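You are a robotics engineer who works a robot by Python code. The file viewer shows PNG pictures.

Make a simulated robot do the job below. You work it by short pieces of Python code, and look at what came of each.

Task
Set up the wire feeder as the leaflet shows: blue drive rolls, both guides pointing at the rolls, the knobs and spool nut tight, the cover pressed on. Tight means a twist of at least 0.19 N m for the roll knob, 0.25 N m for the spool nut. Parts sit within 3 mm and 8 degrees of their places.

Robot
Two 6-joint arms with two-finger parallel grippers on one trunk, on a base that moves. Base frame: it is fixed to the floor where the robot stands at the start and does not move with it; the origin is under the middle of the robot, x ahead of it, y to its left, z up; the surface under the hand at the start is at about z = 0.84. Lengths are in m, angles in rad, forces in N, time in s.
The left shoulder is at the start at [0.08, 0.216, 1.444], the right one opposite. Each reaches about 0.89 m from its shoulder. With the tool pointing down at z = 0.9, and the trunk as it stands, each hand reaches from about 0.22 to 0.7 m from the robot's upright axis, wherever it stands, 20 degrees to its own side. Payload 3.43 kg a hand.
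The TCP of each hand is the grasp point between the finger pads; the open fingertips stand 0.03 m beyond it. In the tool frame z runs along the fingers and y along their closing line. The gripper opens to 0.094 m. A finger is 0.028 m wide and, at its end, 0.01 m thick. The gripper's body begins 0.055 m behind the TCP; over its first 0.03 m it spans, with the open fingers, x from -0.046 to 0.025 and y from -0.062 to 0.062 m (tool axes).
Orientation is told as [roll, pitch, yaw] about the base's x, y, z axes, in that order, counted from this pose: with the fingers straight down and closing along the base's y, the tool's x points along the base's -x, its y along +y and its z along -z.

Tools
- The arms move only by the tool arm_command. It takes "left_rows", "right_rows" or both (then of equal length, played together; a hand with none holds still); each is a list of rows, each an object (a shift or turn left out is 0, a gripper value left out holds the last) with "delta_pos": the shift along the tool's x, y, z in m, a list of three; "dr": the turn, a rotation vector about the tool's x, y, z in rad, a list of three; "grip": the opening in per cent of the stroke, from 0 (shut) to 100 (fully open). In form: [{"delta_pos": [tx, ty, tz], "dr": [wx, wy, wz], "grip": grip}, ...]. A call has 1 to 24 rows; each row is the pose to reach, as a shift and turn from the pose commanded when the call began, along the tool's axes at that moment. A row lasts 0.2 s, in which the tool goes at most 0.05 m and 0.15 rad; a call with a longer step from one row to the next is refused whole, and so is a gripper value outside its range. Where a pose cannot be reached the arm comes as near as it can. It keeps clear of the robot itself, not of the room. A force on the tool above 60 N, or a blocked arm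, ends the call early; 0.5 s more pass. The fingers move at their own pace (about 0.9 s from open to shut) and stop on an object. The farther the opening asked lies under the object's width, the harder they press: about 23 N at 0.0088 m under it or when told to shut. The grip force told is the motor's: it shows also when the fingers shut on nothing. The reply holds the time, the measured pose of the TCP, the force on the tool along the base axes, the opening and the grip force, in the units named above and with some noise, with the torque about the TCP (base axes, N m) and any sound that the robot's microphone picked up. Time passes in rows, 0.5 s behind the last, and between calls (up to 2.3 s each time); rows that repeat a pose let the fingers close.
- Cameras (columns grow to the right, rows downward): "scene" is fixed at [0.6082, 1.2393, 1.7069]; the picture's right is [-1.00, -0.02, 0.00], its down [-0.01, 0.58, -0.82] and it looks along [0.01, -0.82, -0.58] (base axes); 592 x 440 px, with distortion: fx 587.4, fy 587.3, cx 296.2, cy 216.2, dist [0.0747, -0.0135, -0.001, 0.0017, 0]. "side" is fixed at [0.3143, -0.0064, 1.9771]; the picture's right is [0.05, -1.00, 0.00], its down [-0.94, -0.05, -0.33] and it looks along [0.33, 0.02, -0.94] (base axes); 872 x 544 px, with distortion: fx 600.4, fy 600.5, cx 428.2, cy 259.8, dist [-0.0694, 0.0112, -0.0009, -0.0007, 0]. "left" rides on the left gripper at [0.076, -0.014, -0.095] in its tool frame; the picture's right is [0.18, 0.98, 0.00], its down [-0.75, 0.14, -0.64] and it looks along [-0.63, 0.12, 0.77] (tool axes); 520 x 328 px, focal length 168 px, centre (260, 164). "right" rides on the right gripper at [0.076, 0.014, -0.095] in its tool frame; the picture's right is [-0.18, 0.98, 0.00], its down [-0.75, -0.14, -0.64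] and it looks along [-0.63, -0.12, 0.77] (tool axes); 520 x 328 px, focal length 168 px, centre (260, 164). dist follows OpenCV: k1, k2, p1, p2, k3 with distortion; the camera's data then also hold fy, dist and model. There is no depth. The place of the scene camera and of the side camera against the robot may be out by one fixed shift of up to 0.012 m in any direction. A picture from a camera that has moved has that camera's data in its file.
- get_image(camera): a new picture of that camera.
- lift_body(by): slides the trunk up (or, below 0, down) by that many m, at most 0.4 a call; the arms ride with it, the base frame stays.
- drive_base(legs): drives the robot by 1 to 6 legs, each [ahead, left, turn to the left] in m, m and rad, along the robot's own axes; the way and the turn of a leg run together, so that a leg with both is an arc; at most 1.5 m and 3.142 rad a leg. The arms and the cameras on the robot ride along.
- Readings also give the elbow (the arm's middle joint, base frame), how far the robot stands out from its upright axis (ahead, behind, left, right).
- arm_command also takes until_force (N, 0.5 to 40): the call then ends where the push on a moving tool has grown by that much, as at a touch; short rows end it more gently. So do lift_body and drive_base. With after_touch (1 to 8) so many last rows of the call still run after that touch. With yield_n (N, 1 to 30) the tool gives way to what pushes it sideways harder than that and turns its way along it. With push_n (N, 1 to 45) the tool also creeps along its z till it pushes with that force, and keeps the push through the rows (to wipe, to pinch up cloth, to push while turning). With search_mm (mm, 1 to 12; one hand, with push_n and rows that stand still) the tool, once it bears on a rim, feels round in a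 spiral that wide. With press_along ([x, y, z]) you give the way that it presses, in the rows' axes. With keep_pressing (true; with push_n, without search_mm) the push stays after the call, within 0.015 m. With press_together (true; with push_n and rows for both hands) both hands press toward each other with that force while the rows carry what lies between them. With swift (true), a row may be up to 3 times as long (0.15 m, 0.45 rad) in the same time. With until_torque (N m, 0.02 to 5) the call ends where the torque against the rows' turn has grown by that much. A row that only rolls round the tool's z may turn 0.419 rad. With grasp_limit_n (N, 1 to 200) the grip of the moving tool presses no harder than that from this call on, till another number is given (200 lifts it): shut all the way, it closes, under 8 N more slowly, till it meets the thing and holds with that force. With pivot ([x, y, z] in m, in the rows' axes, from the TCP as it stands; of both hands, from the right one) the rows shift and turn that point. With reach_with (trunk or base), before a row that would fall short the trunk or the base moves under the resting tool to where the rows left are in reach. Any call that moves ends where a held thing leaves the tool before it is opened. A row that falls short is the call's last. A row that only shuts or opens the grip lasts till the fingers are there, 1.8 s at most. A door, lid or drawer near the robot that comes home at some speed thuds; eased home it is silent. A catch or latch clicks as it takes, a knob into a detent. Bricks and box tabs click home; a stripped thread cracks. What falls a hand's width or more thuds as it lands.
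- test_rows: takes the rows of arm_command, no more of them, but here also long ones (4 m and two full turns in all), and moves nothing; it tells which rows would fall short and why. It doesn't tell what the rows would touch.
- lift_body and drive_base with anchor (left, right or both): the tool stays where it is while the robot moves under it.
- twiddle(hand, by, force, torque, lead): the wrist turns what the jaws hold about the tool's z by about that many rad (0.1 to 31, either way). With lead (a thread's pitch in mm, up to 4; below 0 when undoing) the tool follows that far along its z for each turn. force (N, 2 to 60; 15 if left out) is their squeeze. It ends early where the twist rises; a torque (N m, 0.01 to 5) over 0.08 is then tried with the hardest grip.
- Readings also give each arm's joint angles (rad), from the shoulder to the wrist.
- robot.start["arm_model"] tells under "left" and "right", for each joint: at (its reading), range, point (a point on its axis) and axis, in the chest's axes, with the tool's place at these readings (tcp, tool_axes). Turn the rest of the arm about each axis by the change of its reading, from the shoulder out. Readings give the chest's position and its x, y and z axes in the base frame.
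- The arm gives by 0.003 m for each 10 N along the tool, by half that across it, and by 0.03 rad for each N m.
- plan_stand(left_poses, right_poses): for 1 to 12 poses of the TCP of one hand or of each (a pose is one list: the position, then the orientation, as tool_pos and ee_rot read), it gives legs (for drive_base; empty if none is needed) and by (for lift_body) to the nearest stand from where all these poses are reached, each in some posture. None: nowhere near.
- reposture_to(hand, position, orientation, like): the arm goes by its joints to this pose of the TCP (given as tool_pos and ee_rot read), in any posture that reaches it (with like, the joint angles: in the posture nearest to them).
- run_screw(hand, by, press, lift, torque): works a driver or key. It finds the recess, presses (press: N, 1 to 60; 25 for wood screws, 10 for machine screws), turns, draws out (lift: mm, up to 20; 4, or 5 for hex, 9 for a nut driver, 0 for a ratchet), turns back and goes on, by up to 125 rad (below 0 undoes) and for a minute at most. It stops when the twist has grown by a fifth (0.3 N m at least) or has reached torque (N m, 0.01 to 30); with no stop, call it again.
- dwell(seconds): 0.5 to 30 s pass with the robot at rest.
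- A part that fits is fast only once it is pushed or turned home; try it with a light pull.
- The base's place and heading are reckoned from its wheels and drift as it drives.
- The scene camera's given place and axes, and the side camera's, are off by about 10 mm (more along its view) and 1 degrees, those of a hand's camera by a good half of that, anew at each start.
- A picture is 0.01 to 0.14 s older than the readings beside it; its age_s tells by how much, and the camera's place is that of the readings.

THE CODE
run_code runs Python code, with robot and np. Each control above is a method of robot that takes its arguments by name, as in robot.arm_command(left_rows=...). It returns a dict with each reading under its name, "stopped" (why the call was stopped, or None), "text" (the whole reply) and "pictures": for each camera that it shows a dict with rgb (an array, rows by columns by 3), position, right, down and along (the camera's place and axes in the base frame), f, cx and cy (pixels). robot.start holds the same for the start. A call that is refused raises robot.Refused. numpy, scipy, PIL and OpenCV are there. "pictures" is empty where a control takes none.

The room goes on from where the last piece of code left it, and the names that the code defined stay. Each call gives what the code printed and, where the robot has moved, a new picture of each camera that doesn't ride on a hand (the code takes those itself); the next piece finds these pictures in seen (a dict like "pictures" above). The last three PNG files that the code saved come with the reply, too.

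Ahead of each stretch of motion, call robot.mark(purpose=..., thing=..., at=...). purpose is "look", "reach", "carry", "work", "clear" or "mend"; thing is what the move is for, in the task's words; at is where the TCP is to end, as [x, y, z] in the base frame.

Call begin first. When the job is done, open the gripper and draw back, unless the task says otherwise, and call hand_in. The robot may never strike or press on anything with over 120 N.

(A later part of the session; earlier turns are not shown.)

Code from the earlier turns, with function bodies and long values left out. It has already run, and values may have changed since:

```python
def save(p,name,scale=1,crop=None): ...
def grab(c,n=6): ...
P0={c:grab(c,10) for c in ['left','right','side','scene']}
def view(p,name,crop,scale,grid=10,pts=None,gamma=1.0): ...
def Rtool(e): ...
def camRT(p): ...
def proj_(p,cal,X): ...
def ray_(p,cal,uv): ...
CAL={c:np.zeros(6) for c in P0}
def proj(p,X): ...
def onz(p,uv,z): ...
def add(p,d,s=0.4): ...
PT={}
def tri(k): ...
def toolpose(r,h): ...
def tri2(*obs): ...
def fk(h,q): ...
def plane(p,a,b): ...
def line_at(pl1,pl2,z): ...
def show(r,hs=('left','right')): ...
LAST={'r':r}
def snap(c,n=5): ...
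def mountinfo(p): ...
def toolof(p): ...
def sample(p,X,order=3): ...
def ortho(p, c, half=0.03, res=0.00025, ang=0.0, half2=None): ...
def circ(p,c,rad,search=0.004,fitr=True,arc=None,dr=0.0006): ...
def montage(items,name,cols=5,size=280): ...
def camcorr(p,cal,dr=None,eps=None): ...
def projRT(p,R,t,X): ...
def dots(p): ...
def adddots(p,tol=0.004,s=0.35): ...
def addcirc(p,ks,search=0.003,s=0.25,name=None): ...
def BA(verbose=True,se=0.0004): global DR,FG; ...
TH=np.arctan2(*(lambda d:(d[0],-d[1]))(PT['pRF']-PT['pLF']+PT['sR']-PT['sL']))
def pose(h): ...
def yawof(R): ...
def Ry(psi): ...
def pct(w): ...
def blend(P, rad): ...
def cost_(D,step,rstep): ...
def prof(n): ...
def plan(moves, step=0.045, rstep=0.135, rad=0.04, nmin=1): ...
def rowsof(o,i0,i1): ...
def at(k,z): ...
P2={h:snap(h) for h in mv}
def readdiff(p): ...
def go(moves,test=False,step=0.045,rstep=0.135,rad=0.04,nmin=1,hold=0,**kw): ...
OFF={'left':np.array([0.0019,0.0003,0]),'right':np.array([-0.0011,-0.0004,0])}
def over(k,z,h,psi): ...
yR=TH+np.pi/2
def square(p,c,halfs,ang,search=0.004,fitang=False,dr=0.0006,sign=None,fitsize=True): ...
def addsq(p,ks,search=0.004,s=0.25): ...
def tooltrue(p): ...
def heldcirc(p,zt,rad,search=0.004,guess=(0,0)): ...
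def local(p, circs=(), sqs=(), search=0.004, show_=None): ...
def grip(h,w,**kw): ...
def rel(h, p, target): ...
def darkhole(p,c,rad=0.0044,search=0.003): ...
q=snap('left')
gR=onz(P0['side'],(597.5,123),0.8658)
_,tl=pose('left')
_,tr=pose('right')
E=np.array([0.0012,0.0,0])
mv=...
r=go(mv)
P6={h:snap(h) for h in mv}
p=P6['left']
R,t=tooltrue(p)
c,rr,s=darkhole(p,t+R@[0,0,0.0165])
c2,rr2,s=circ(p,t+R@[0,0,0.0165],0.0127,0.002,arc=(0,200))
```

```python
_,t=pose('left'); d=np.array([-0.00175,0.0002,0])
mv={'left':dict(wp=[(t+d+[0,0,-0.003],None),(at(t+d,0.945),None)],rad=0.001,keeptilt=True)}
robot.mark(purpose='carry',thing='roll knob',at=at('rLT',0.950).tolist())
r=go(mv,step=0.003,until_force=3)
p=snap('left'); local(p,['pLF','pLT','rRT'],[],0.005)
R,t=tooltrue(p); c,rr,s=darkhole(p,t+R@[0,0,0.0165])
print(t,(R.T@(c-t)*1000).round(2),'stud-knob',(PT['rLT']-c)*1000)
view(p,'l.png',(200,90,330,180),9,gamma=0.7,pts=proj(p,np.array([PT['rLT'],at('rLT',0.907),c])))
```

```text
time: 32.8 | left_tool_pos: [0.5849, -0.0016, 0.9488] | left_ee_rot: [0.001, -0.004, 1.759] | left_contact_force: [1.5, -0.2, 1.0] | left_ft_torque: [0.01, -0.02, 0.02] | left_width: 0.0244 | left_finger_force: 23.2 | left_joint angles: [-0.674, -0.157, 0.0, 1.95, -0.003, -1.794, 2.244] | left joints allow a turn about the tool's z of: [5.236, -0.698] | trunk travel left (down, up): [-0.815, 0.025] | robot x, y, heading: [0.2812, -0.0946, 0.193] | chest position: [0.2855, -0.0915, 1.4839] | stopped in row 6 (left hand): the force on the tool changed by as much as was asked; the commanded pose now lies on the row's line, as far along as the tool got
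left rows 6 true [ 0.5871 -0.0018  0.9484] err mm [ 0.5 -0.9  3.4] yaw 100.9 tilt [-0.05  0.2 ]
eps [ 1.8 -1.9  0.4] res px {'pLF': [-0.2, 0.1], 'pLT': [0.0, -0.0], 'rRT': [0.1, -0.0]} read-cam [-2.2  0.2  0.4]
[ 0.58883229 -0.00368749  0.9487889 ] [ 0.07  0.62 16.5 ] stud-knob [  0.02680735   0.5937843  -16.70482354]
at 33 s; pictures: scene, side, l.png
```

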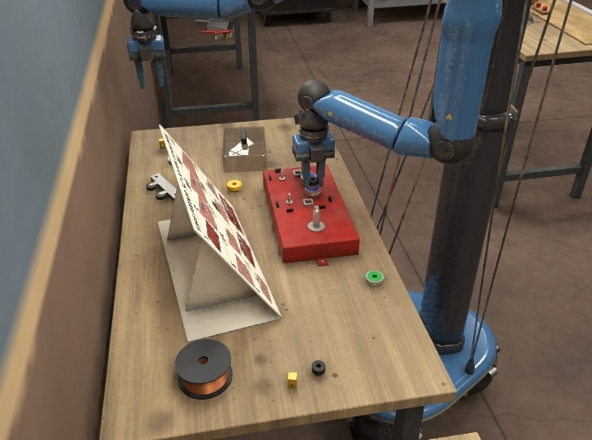

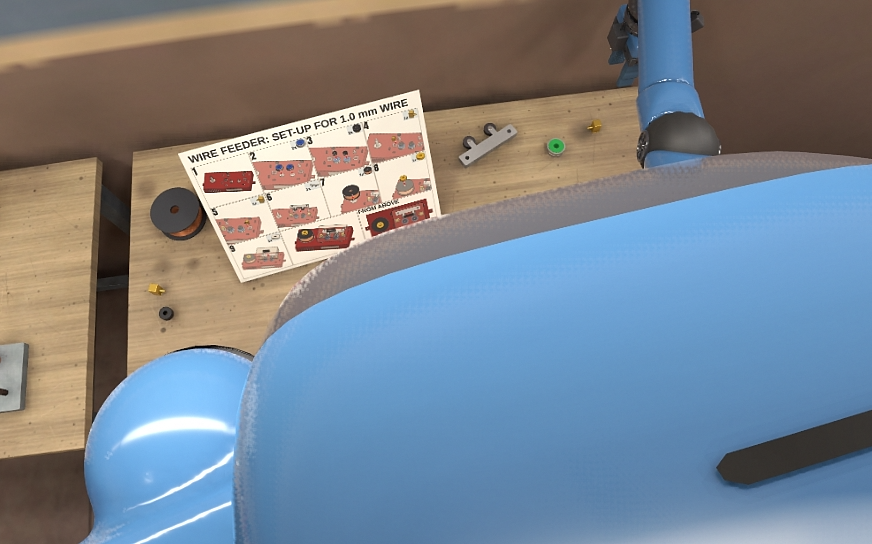

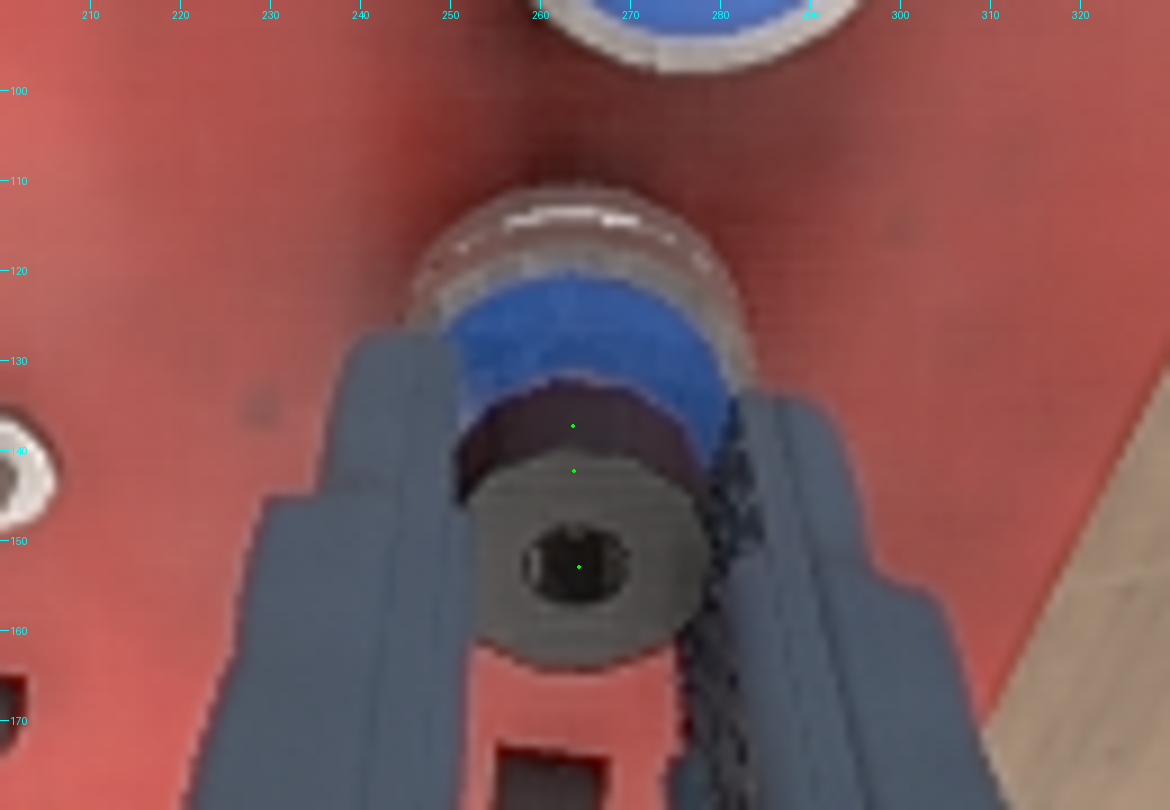

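```python
robot.mark(purpose='work',thing='roll knob',at=at('rLT',0.943).tolist())
rows=[dict(delta_pos=[0,0,0],dr=[0,0,0.35*(i+1)]) for i in range(14)]
try:
    r=robot.arm_command(left_rows=rows,push_n=3,until_torque=0.12); LAST['r']=r; show(r,('left',))
except robot.Refused as e: print('refused',e)
p=snap('left'); print(toolof(p)[1],np.degrees(yawof(toolof(p)[0])))
view(p,'l.png',(100,0,420,220),4,gamma=0.7,pts=proj(p,np.array([PT[k] for k in PT if k[0]!='t'])))
```

```text
time: 36.3 | left_tool_pos: [0.5854, -0.0024, 0.9466] | left_ee_rot: [0.004, -0.001, -3.128] | left_contact_force: [-0.7, -2.4, 2.8] | left_ft_torque: [-0.03, 0.01, 0.02] | left_width: 0.0244 | left_finger_force: 23.9 | left_joint angles: [-0.672, -0.159, 0.0, 1.946, 0.003, -1.787, -2.648] | left joints allow a turn about the tool's z of: [0.349, -5.585] | trunk travel left (down, up): [-0.815, 0.025] | robot x, y, heading: [0.2811, -0.0946, 0.193] | chest position: [0.2845, -0.0914, 1.4842]
[ 0.58494522 -0.00259837  0.94711628] -179.39812421564622
at 36 s; pictures: scene, side, l.png
```

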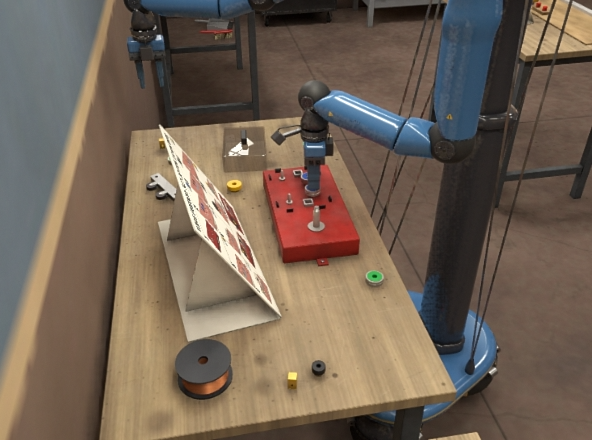

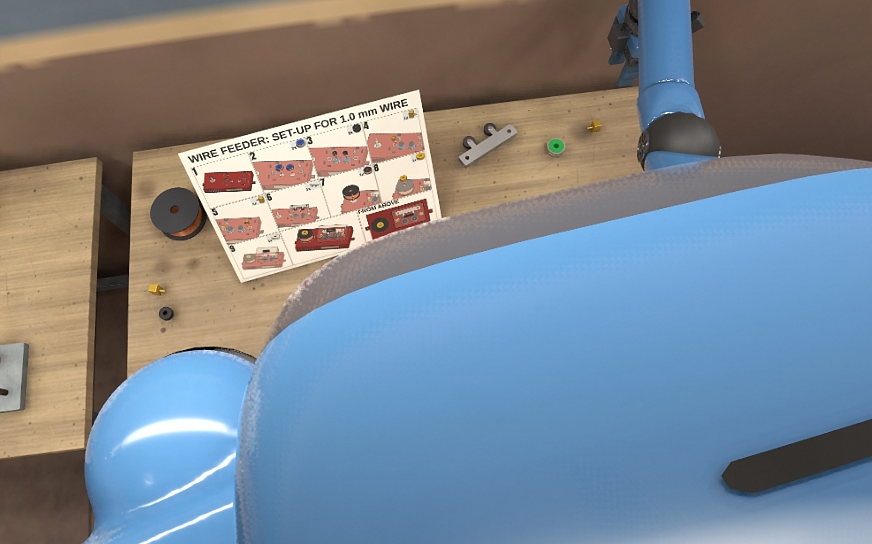

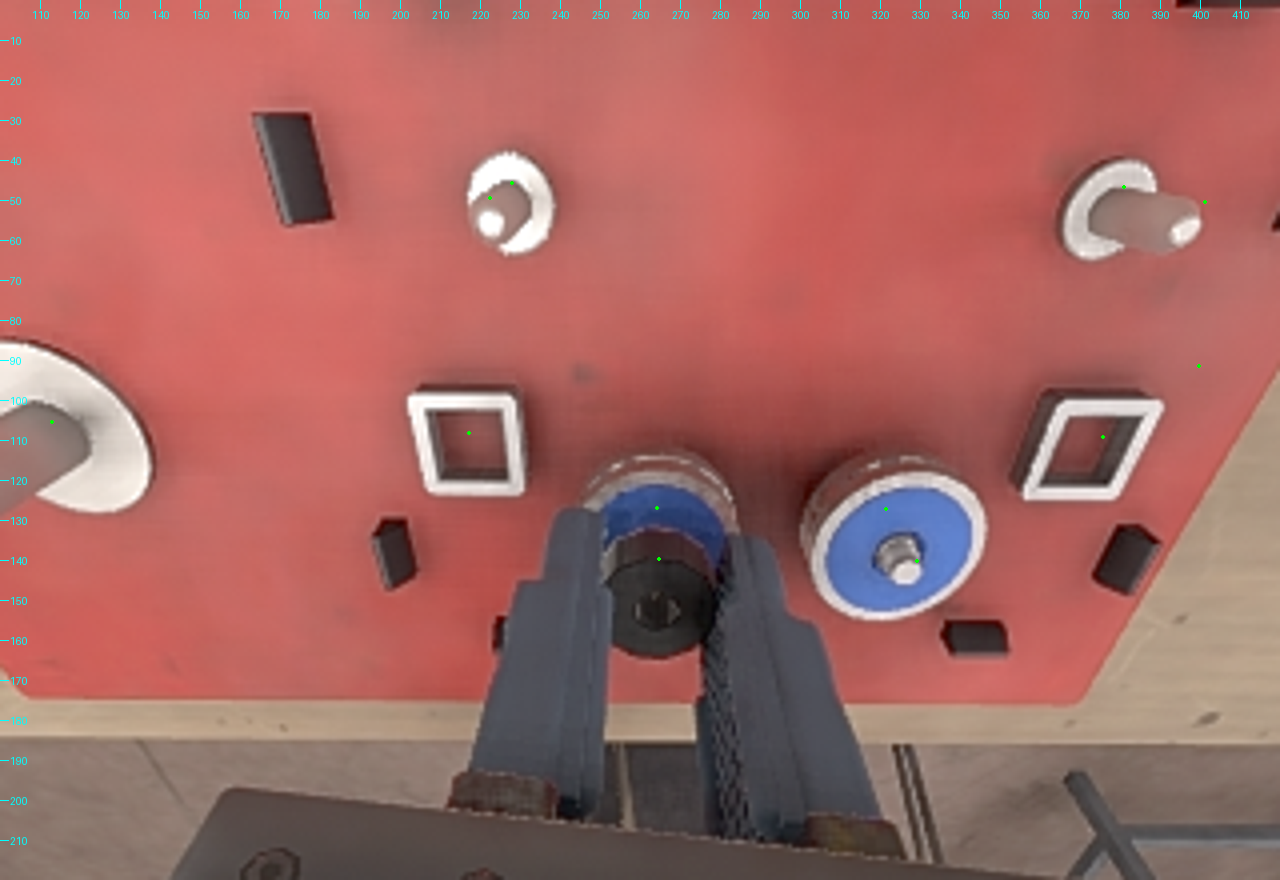

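```python
pk=p
it=addsq(p,['sL','sR'],0.005)+addcirc(p,['pRF','pLF','rRT','pRT','pLT'],0.005)
p6=P6['left']; it+=addcirc(p6,['pLF','pLT','rRT'],0.002)
montage(it,'a.png',5,250)
BA(se=0.0015,verbose=False); print(CAL['left']*1000, p['eps']*1000)
R,t=tooltrue(p); c,rr,s=darkhole(p,t+R@[0,0,0.0165]); print(t,(R.T@(c-t)*1000).round(2),'stud-knob',(PT['rLT']-c)*1000)
```

```text
[-2.62651371 -2.83172384 -1.17503507  3.19148288 -5.00867672  0.66842695] [2.92168506 0.04770591 0.50600868]
[ 0.58786691 -0.00255066  0.94762229] [-0.13  0.44 16.5 ] stud-knob [ -0.0945017   -0.10603611 -15.52137362]
at 36 s; pictures: a.png
```

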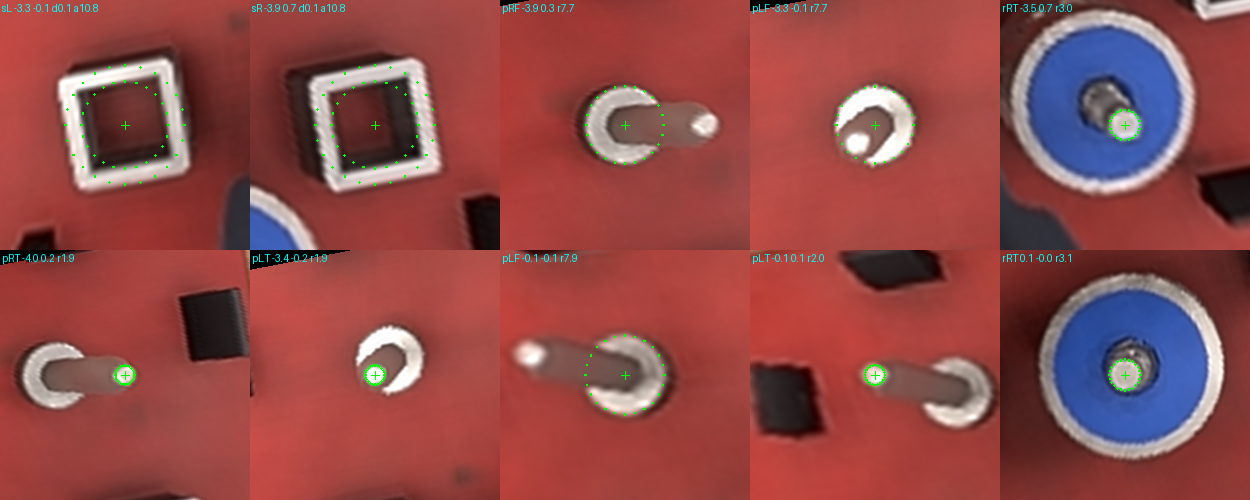

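```python
r=robot.twiddle(hand='left',by=31,force=15,torque=0.27,lead=1.25); LAST['r']=r; show(r,('left',))
p=snap('left'); print(toolof(p)[1],np.degrees(yawof(toolof(p)[0])))
view(p,'l.png',(100,0,420,220),4,gamma=0.7)
print({k:v for k,v in r.items() if k not in('text','pictures') and not k.startswith('right')})
```

```text
time: 101.8 | left_tool_pos: [0.5864, -0.003, 0.944] | left_ee_rot: [0.006, -0.001, -3.137] | left_contact_force: [-0.1, 0.2, 0.8] | left_mean force: [-0.11, 0.22, -0.24] | left_ft_torque: [0.04, 0.01, 0.02] | left_width: 0.0387 | left_finger_force: 0.1 | left_joint angles: [-0.67, -0.157, 0.0, 1.937, 0.005, -1.778, -2.653] | trunk travel left (down, up): [-0.815, 0.025] | robot x, y, heading: [0.2812, -0.0946, 0.193] | chest position: [0.2847, -0.0911, 1.4842] | fingers rolled: 18.85 | strokes: 7
[ 0.58745755 -0.00255104  0.94375934] -179.63900641447933
{'stopped': None, 'time': 101.8, 'left_tool_pos': [0.5864, -0.003, 0.944], 'left_ee_rot': [0.006, -0.001, -3.137], 'left_contact_force': [-0.1, 0.2, 0.8], 'left_mean force': [-0.11, 0.22, -0.24], 'left_ft_torque': [0.04, 0.01, 0.02], 'left_width': 0.0387, 'left_finger_force': 0.1, 'left_joint angles': [-0.67, -0.157, 0.0, 1.937, 0.005, -1.778, -2.653], 'left_elbow': [0.3046, 0.1452, 1.1183], 'trunk travel left (down, up)': [-0.815, 0.025], 'robot x, y, heading': [0.2812, -0.0946, 0.193], 'stands out': [0.743, 0.388, 0.376, 0.485], 'chest position': [0.2847, -0.0911, 1.4842], 'chest axes': [[0.982, 0.1889, -0.0002], [-0.1889, 0.982, 0.0001], [0.0002, 0.0, 1.0]], 'fingers rolled': 18.85, 'strokes': 7}
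at 102 s; pictures: scene, side, l.png
```

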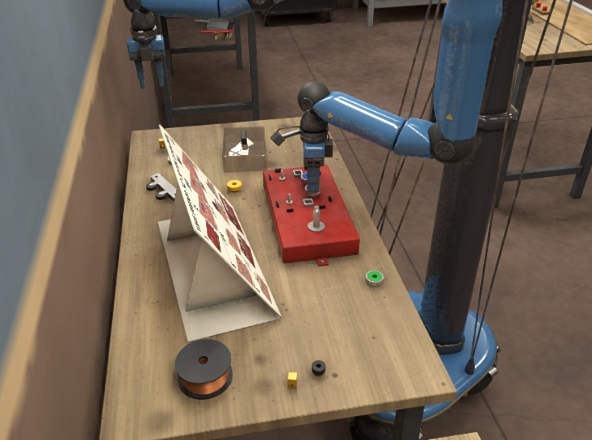

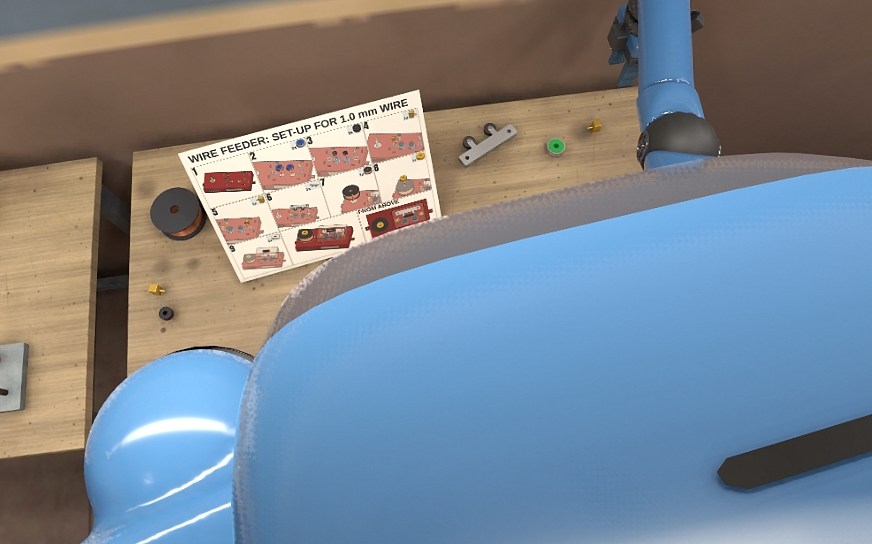

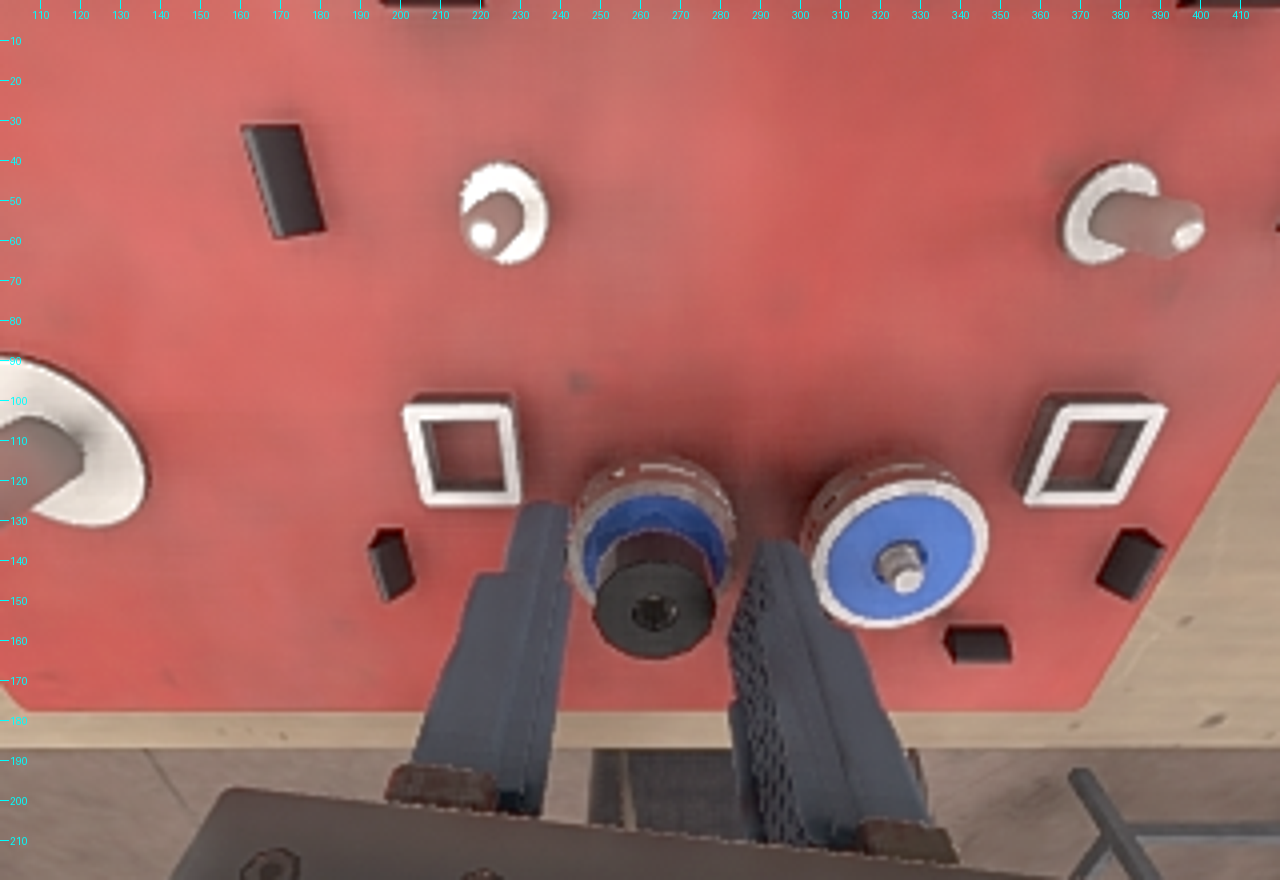

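```python
r=robot.twiddle(hand='left',by=12,force=15,torque=0.27,lead=1.25); LAST['r']=r; print(r['text'])
p=snap('left'); print(toolof(p)[1],np.degrees(yawof(toolof(p)[0])))
view(p,'l.png',(100,0,420,220),4,gamma=0.7)
```

```text
time: 133.2
left_tool_pos: [0.5872, -0.003, 0.9443]
left_ee_rot: [-0.004, -0.006, -0.129]
left_contact_force: [-0.1, 0.3, -0.6]
left_mean force: [-0.12, -0.08, 0.26]
left_ft_torque: [-0.01, 0.01, -0.02]
left_width: 0.0383
left_finger_force: 0.0
left_joint angles: [-0.672, -0.159, 0.0, 1.936, 0.003, -1.772, 0.353]
left_elbow: [0.3025, 0.1476, 1.1173]
right_tool_pos: [1.038, -0.3343, 1.0686]
right_ee_rot: [-0.004, 0.004, 1.793]
right_contact_force: [-0.2, -0.7, -0.2]
right_mean force: [-0.04, 0.19, -0.07]
right_ft_torque: [0.01, 0.0, -0.02]
right_width: 0.0406
right_finger_force: 0.0
right_joint angles: [0.262, 0.949, 0.0, 0.644, -0.002, -1.592, -1.864]
right_elbow: [0.7193, -0.308, 1.3041]
trunk travel left (down, up): [-0.815, 0.025]
robot x, y, heading: [0.2811, -0.0946, 0.193]
stands out: [0.743, 0.388, 0.376, 0.485]
chest position: [0.2847, -0.091, 1.4842]
chest axes: [[0.982, 0.1889, -0.0003], [-0.1889, 0.982, 0.0001], [0.0003, 0.0, 1.0]]
fingers rolled: 3.211
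strokes: 4
stopped: the twist at the wrist rose to the torque asked for
[ 0.58649743 -0.00376477  0.94342246] -7.481342528524288
at 133 s; pictures: scene, side, l.png
```

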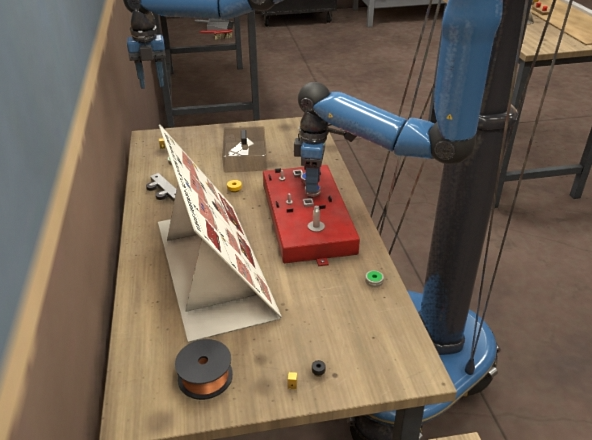

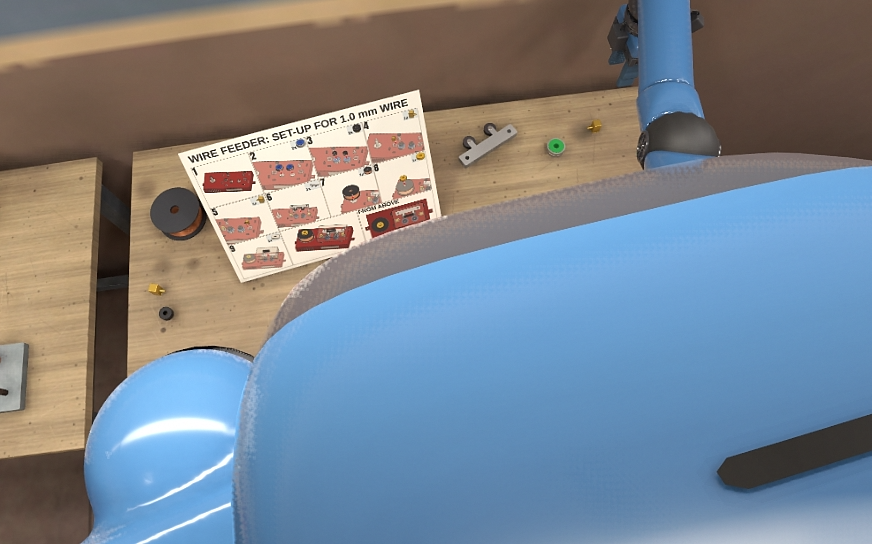

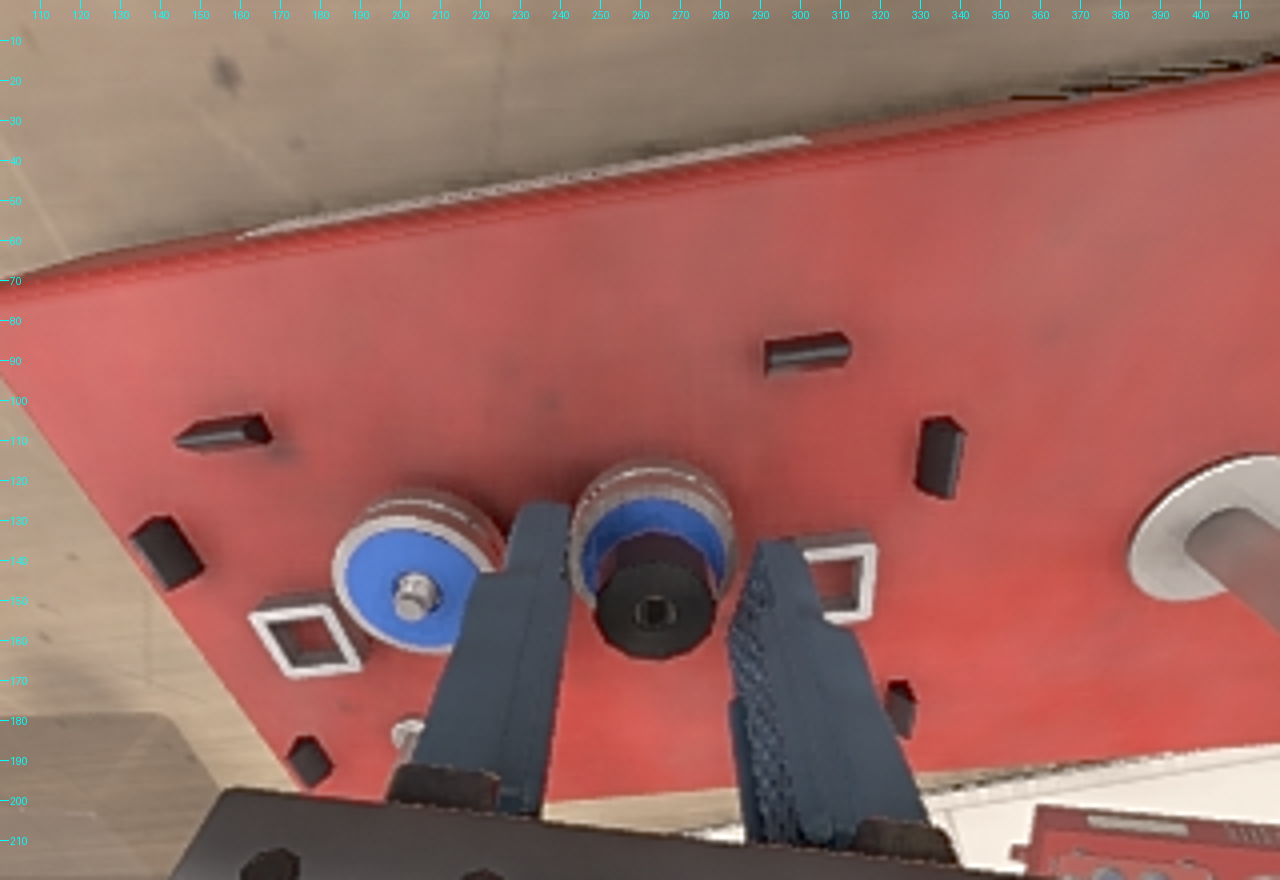

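```python
local(p,['rRT','spF'],['sR'],0.005)
for z in (0.9255,0.9265,0.9275,0.9285):
    c,rr,s=darkhole(p,at('rLT',z),0.0042,0.002); c2,rr2,s=circ(p,at('rLT',z),0.0127,0.002,arc=(-100,100)); print(z,((c-PT['rLT'])*1000).round(1),round(rr*1000,2),((c2-PT['rLT'])*1000).round(1),round(rr2*1000,2))
PK1=p
_,tl=pose('left')
mv={'left':dict(wp=[(at(tl,1.0),None),(at('spT',1.005),0.2),(at('k2',0.98),np.radians(75)),(at('k2',0.91),np.radians(80))],grip=0.046,gfrom=2,rad=0.05)}
go(mv,test=True)
```

```text
eps [-0.1  0.3  0.3] res px {'rRT': [0.1, 0.1], 'spF': [0.0, -0.1], 'sR': [-0.1, -0.0]} read-cam [0.7 0.8 0.9]
0.9255 [1.4 0.  9.9] 4.29 [ 0.7 -0.1  9.9] 12.65
0.9265 [ 0.6 -0.1 10.9] 4.24 [-0.  -0.2 10.9] 12.54
0.9275 [-0.1 -0.1 11.9] 4.21 [-0.8 -0.3 11.9] 12.44
0.9285 [-0.8 -0.2 12.9] 4.15 [-1.6 -0.3 12.9] 12.38
16 rows: every row is in reach
at 133 s; pictures: scene, side
```

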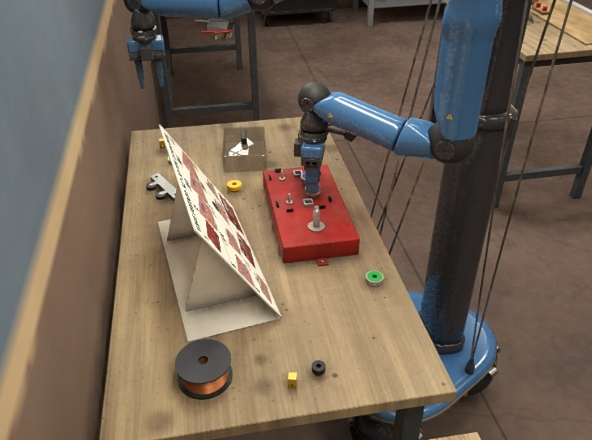

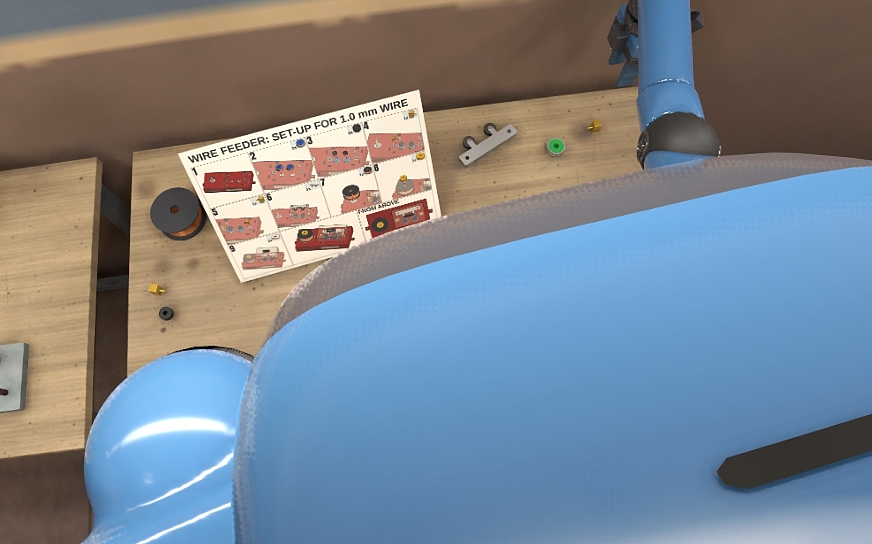

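```python
mv={'left':dict(wp=[(at(tl,1.0),None),(at('spT',1.005),0.05),(at('k2',0.98),np.radians(33)),(at('k2',0.905),np.radians(35))],grip=0.044,gfrom=2,rad=0.05)}
robot.mark(purpose='reach',thing='roll knob',at=at('k2',0.905).tolist())
r=go(mv)
q=snap('left'); P7=q
view(q,'l.png',(0,0,520,270),3,grid=20,pts=proj(q,np.array([PT[k] for k in PT if k[0]!='t'])))
R,t=toolof(q)
c,rr,s=darkhole(q,PT['k2'],0.0042,0.004); c2,rr2,s=circ(q,PT['k2'],0.0127,0.004,arc=(-70,140))
print((R.T@(c-t)*1000).round(2),round(rr*1000,2),(R.T@(c2-t)*1000).round(2),round(rr2*1000,2),readdiff(q))
```

```text
time: 136.9 | left_tool_pos: [0.583, 0.5222, 0.9046] | left_ee_rot: [-0.001, 0.002, 0.609] | left_contact_force: [1.3, 0.3, 0.8] | left_ft_torque: [0.01, -0.02, -0.01] | left_width: 0.0443 | left_finger_force: 0.1 | left_joint angles: [0.787, 0.323, 0.0, 1.234, 0.0, -1.56, -0.368] | left joints allow a turn about the tool's z of: [2.618, -3.316] | trunk travel left (down, up): [-0.815, 0.025] | robot x, y, heading: [0.2811, -0.0946, 0.193] | chest position: [0.2848, -0.091, 1.4842]
left rows 16 true [0.584  0.5218 0.9056] err mm [0.2 0.8 0.6] yaw 34.9 tilt [-0.15 -0.17]
[-1.52 -1.11 48.57] 4.15 [-1.44 -1.23 48.57] 12.59 [-1.   0.4 -1. ]
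at 137 s; pictures: scene, side, l.png
```

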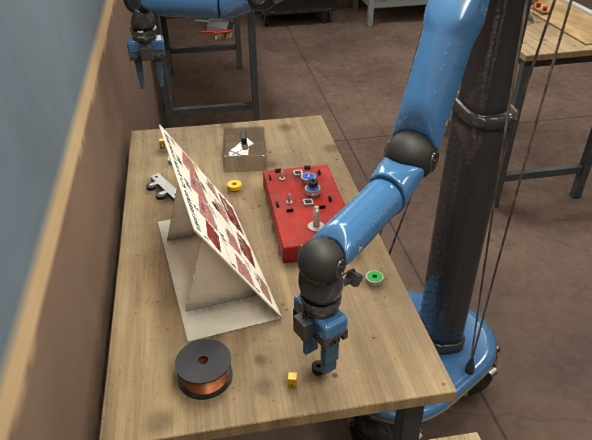

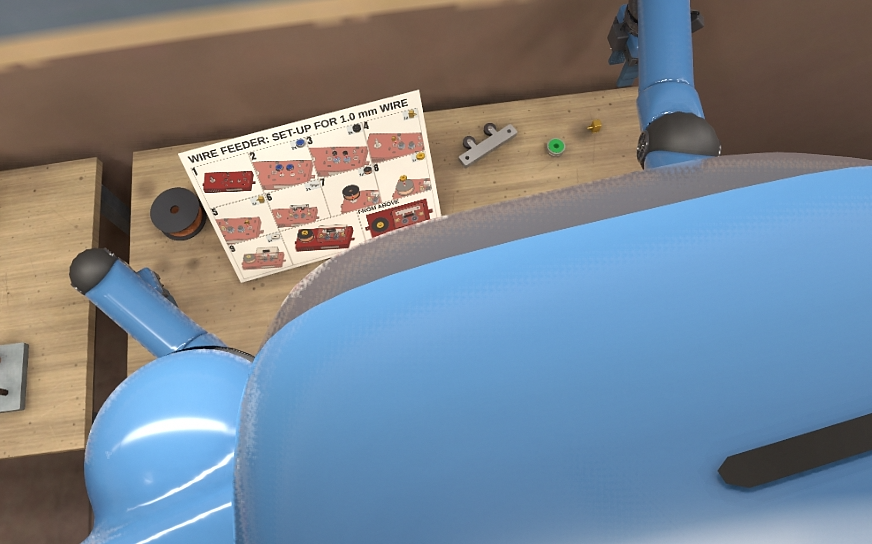

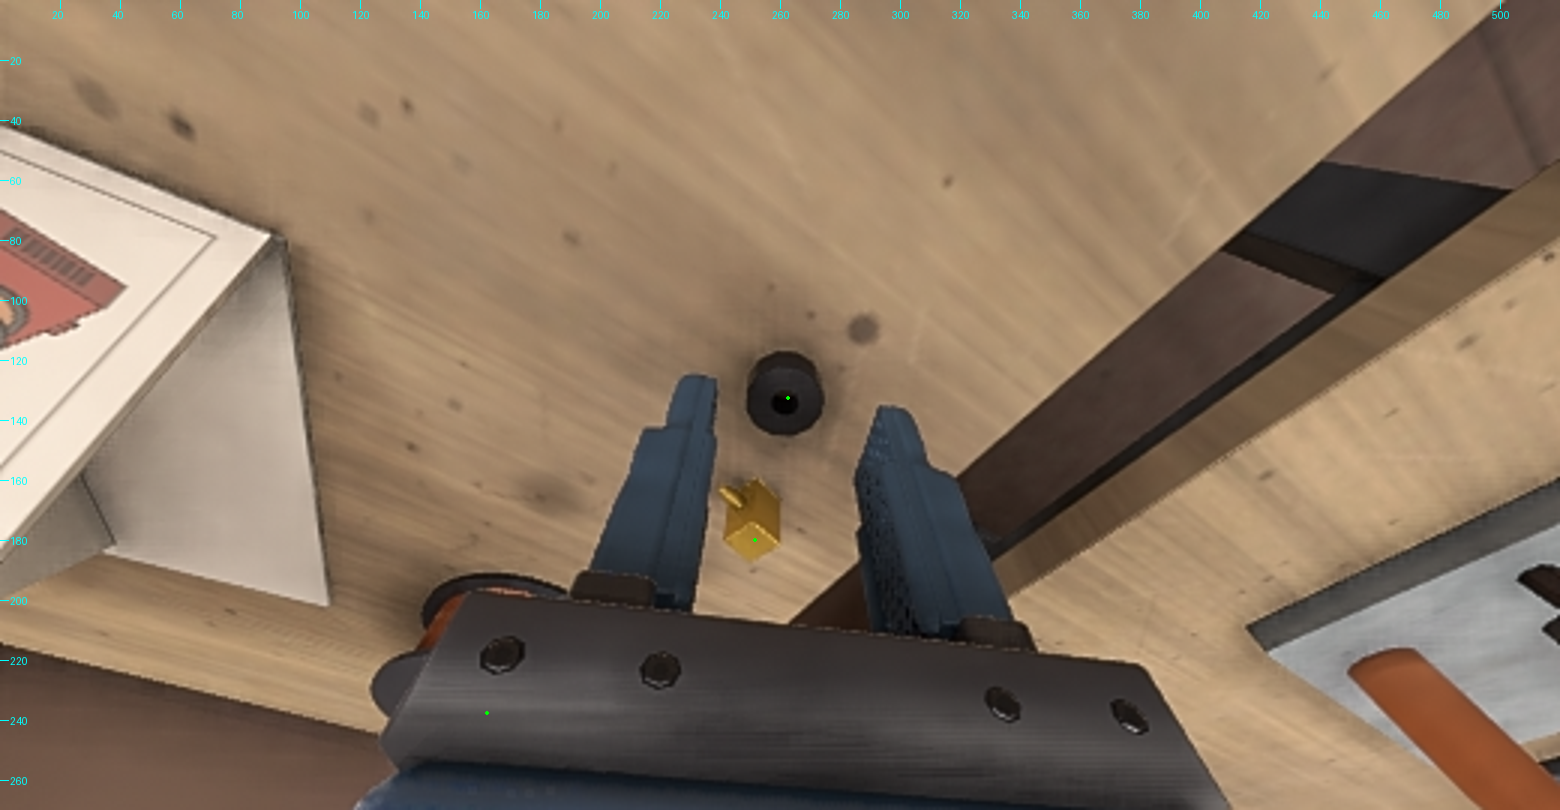

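```python
def tmove(h,d,dr=(0,0,0),n=3,end=None,hold=0,**kw):
    s=np.cumsum(prof(n)); s/=s[-1]
    rows=[dict(delta_pos=(np.array(d)*f).tolist(),dr=(np.array(dr)*f).tolist()) for f in s]
    rows+=[dict(rows[-1]) for _ in range(hold)]
    if end is not None: rows.append(dict(rows[-1],grip=pct(end)))
    r=robot.arm_command(**{h+'_rows':rows},**kw); LAST['r']=r; show(r,(h,)); return r
robot.mark(purpose='reach',thing='roll knob',at=at('k2',0.874).tolist())
r=tmove('left',[-0.0015,-0.0015,0.0318],n=3,hold=1,end=0)
q=snap('left'); R,t=toolof(q)
c,rr,s=darkhole(q,t+R@[0,0,0.0166],0.0042); c2,rr2,s=circ(q,t+R@[0,0,0.0166],0.0127,0.002,arc=(-30,100))
print(t,(R.T@(c-t)*1000).round(2),round(rr*1000,2),(R.T@(c2-t)*1000).round(2),round(rr2*1000,2))
view(q,'l.png',(200,100,330,210),8,gamma=0.6)
```

```text
time: 138.6 | left_tool_pos: [0.5852, 0.5224, 0.8733] | left_ee_rot: [0.0, 0.002, 0.609] | left_contact_force: [0.3, -0.3, -0.1] | left_mean force: [-0.04, 0.01, -0.35] | left_ft_torque: [-0.01, -0.03, -0.03] | left_width: 0.0248 | left_finger_force: 23.3 | left_joint angles: [0.784, 0.344, 0.0, 1.101, 0.0, -1.45, -0.365] | left joints allow a turn about the tool's z of: [2.618, -3.316] | trunk travel left (down, up): [-0.815, 0.025] | robot x, y, heading: [0.2811, -0.0946, 0.193] | chest position: [0.2847, -0.0909, 1.4842]
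[0.58510897 0.52167178 0.87370984] [-0.08  0.48 16.6 ] 4.21 [-2.6   0.99 16.59] 10.19
at 139 s; pictures: scene, side, l.png
```

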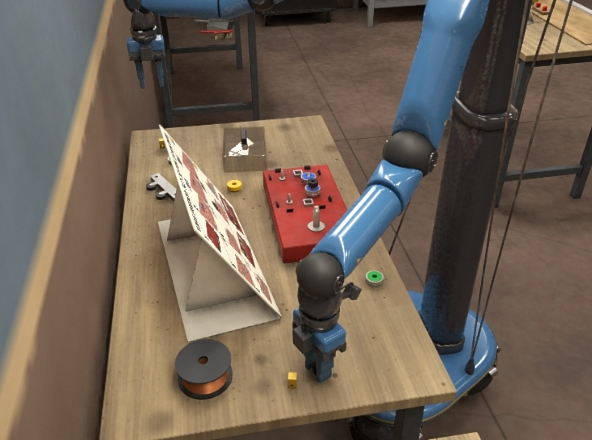

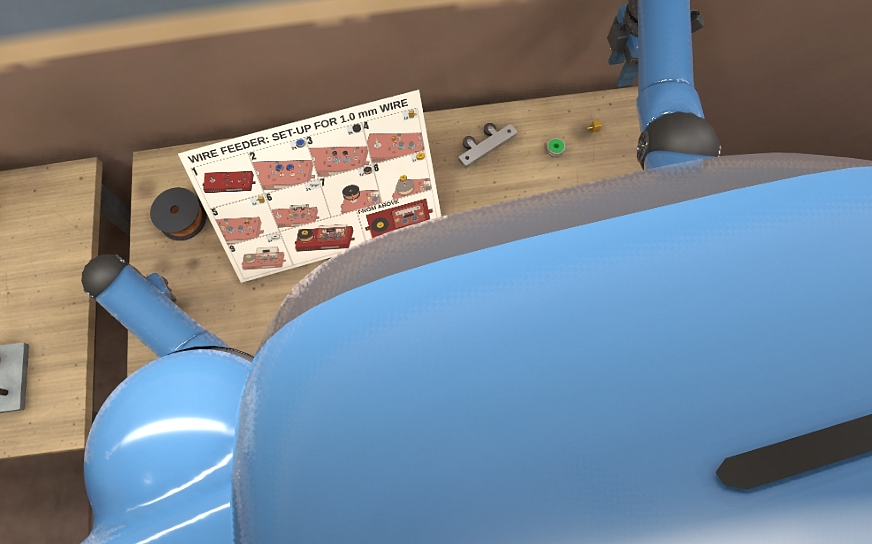

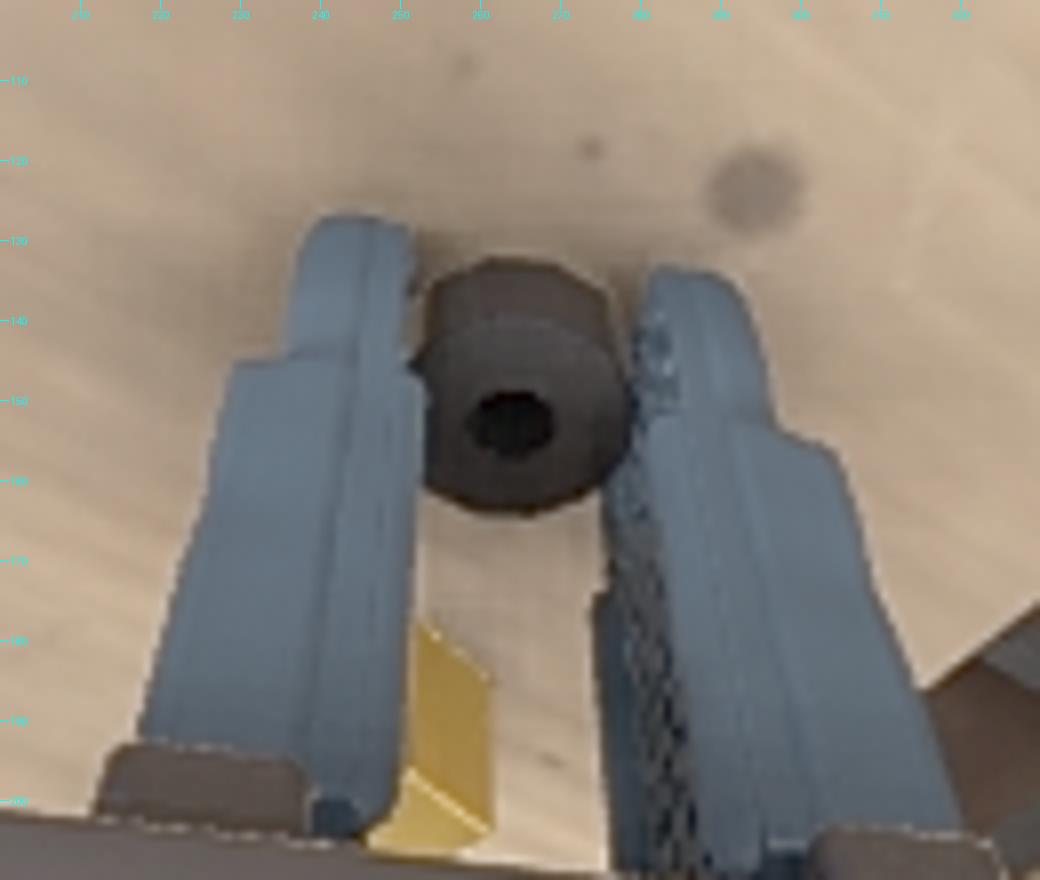

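```python
_,tl=pose('left'); yk=np.radians(115)
E=np.array([0.0014,-0.0004,0])
mv={'left':dict(wp=[(at(tl,1.0),np.radians(42)),(at('spT',1.005),np.radians(95)),(over('rRT',1.0,'left',yk)-E,yk),(over('rRT',0.957,'left',yk)-E,yk)],rad=0.05)}
go(mv,test=True)
robot.mark(purpose='carry',thing='roll knob',at=at('rRT',0.957).tolist())
r=go(mv)
p=snap('left')
local(p,['pRF','pRT'],['sR'],0.005,'a.png')
R,t=tooltrue(p); c,rr,s=darkhole(p,t+R@[0,0,0.0166],0.0042)
print((R.T@(c-t)*1000).round(2),'stud-knob',(PT['rRT']-c)*1000)
print((lambda a:((a[0]-PT['rRT'])*1000,a[1]))(circ(p,at('rRT',0.907),0.0164,0.002,arc=(-135,5))))
view(p,'l.png',(100,0,420,220),4,gamma=0.7,pts=proj(p,np.array([PT['rRT'],at('rRT',0.907),c])))
```

```text
18 rows: every row is in reach
time: 142.6 | left_tool_pos: [0.5978, -0.0565, 0.9567] | left_ee_rot: [0.0, -0.002, 2.005] | left_contact_force: [0.9, 0.0, -1.1] | left_ft_torque: [0.05, -0.03, 0.0] | left_width: 0.0248 | left_finger_force: 22.8 | left_joint angles: [-0.803, -0.047, 0.0, 1.862, -0.002, -1.817, 2.62] | left joints allow a turn about the tool's z of: [5.585, -0.349] | trunk travel left (down, up): [-0.815, 0.025] | robot x, y, heading: [0.2811, -0.0946, 0.193] | chest position: [0.2844, -0.0901, 1.4824]
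left rows 18 true [ 0.5975 -0.0571  0.9554] err mm [ 0.6  0.1 -1.6] yaw 115.0 tilt [-0.07  0.11]
eps [ 1.9 -1.5  0.3] res px {'pRF': [0.0, -0.0], 'pRT': [-0.2, -0.0], 'sR': [0.1, 0.1]} read-cam [0.3 0.6 1.3]
[-0.1   0.42 16.6 ] stud-knob [ -0.9919295    0.57199216 -23.50544856]
(array([ 0.30793763, -0.2725126 , -8.58209739]), np.float64(0.01640003575809844))
at 143 s; pictures: scene, side, a.png, l.png
```

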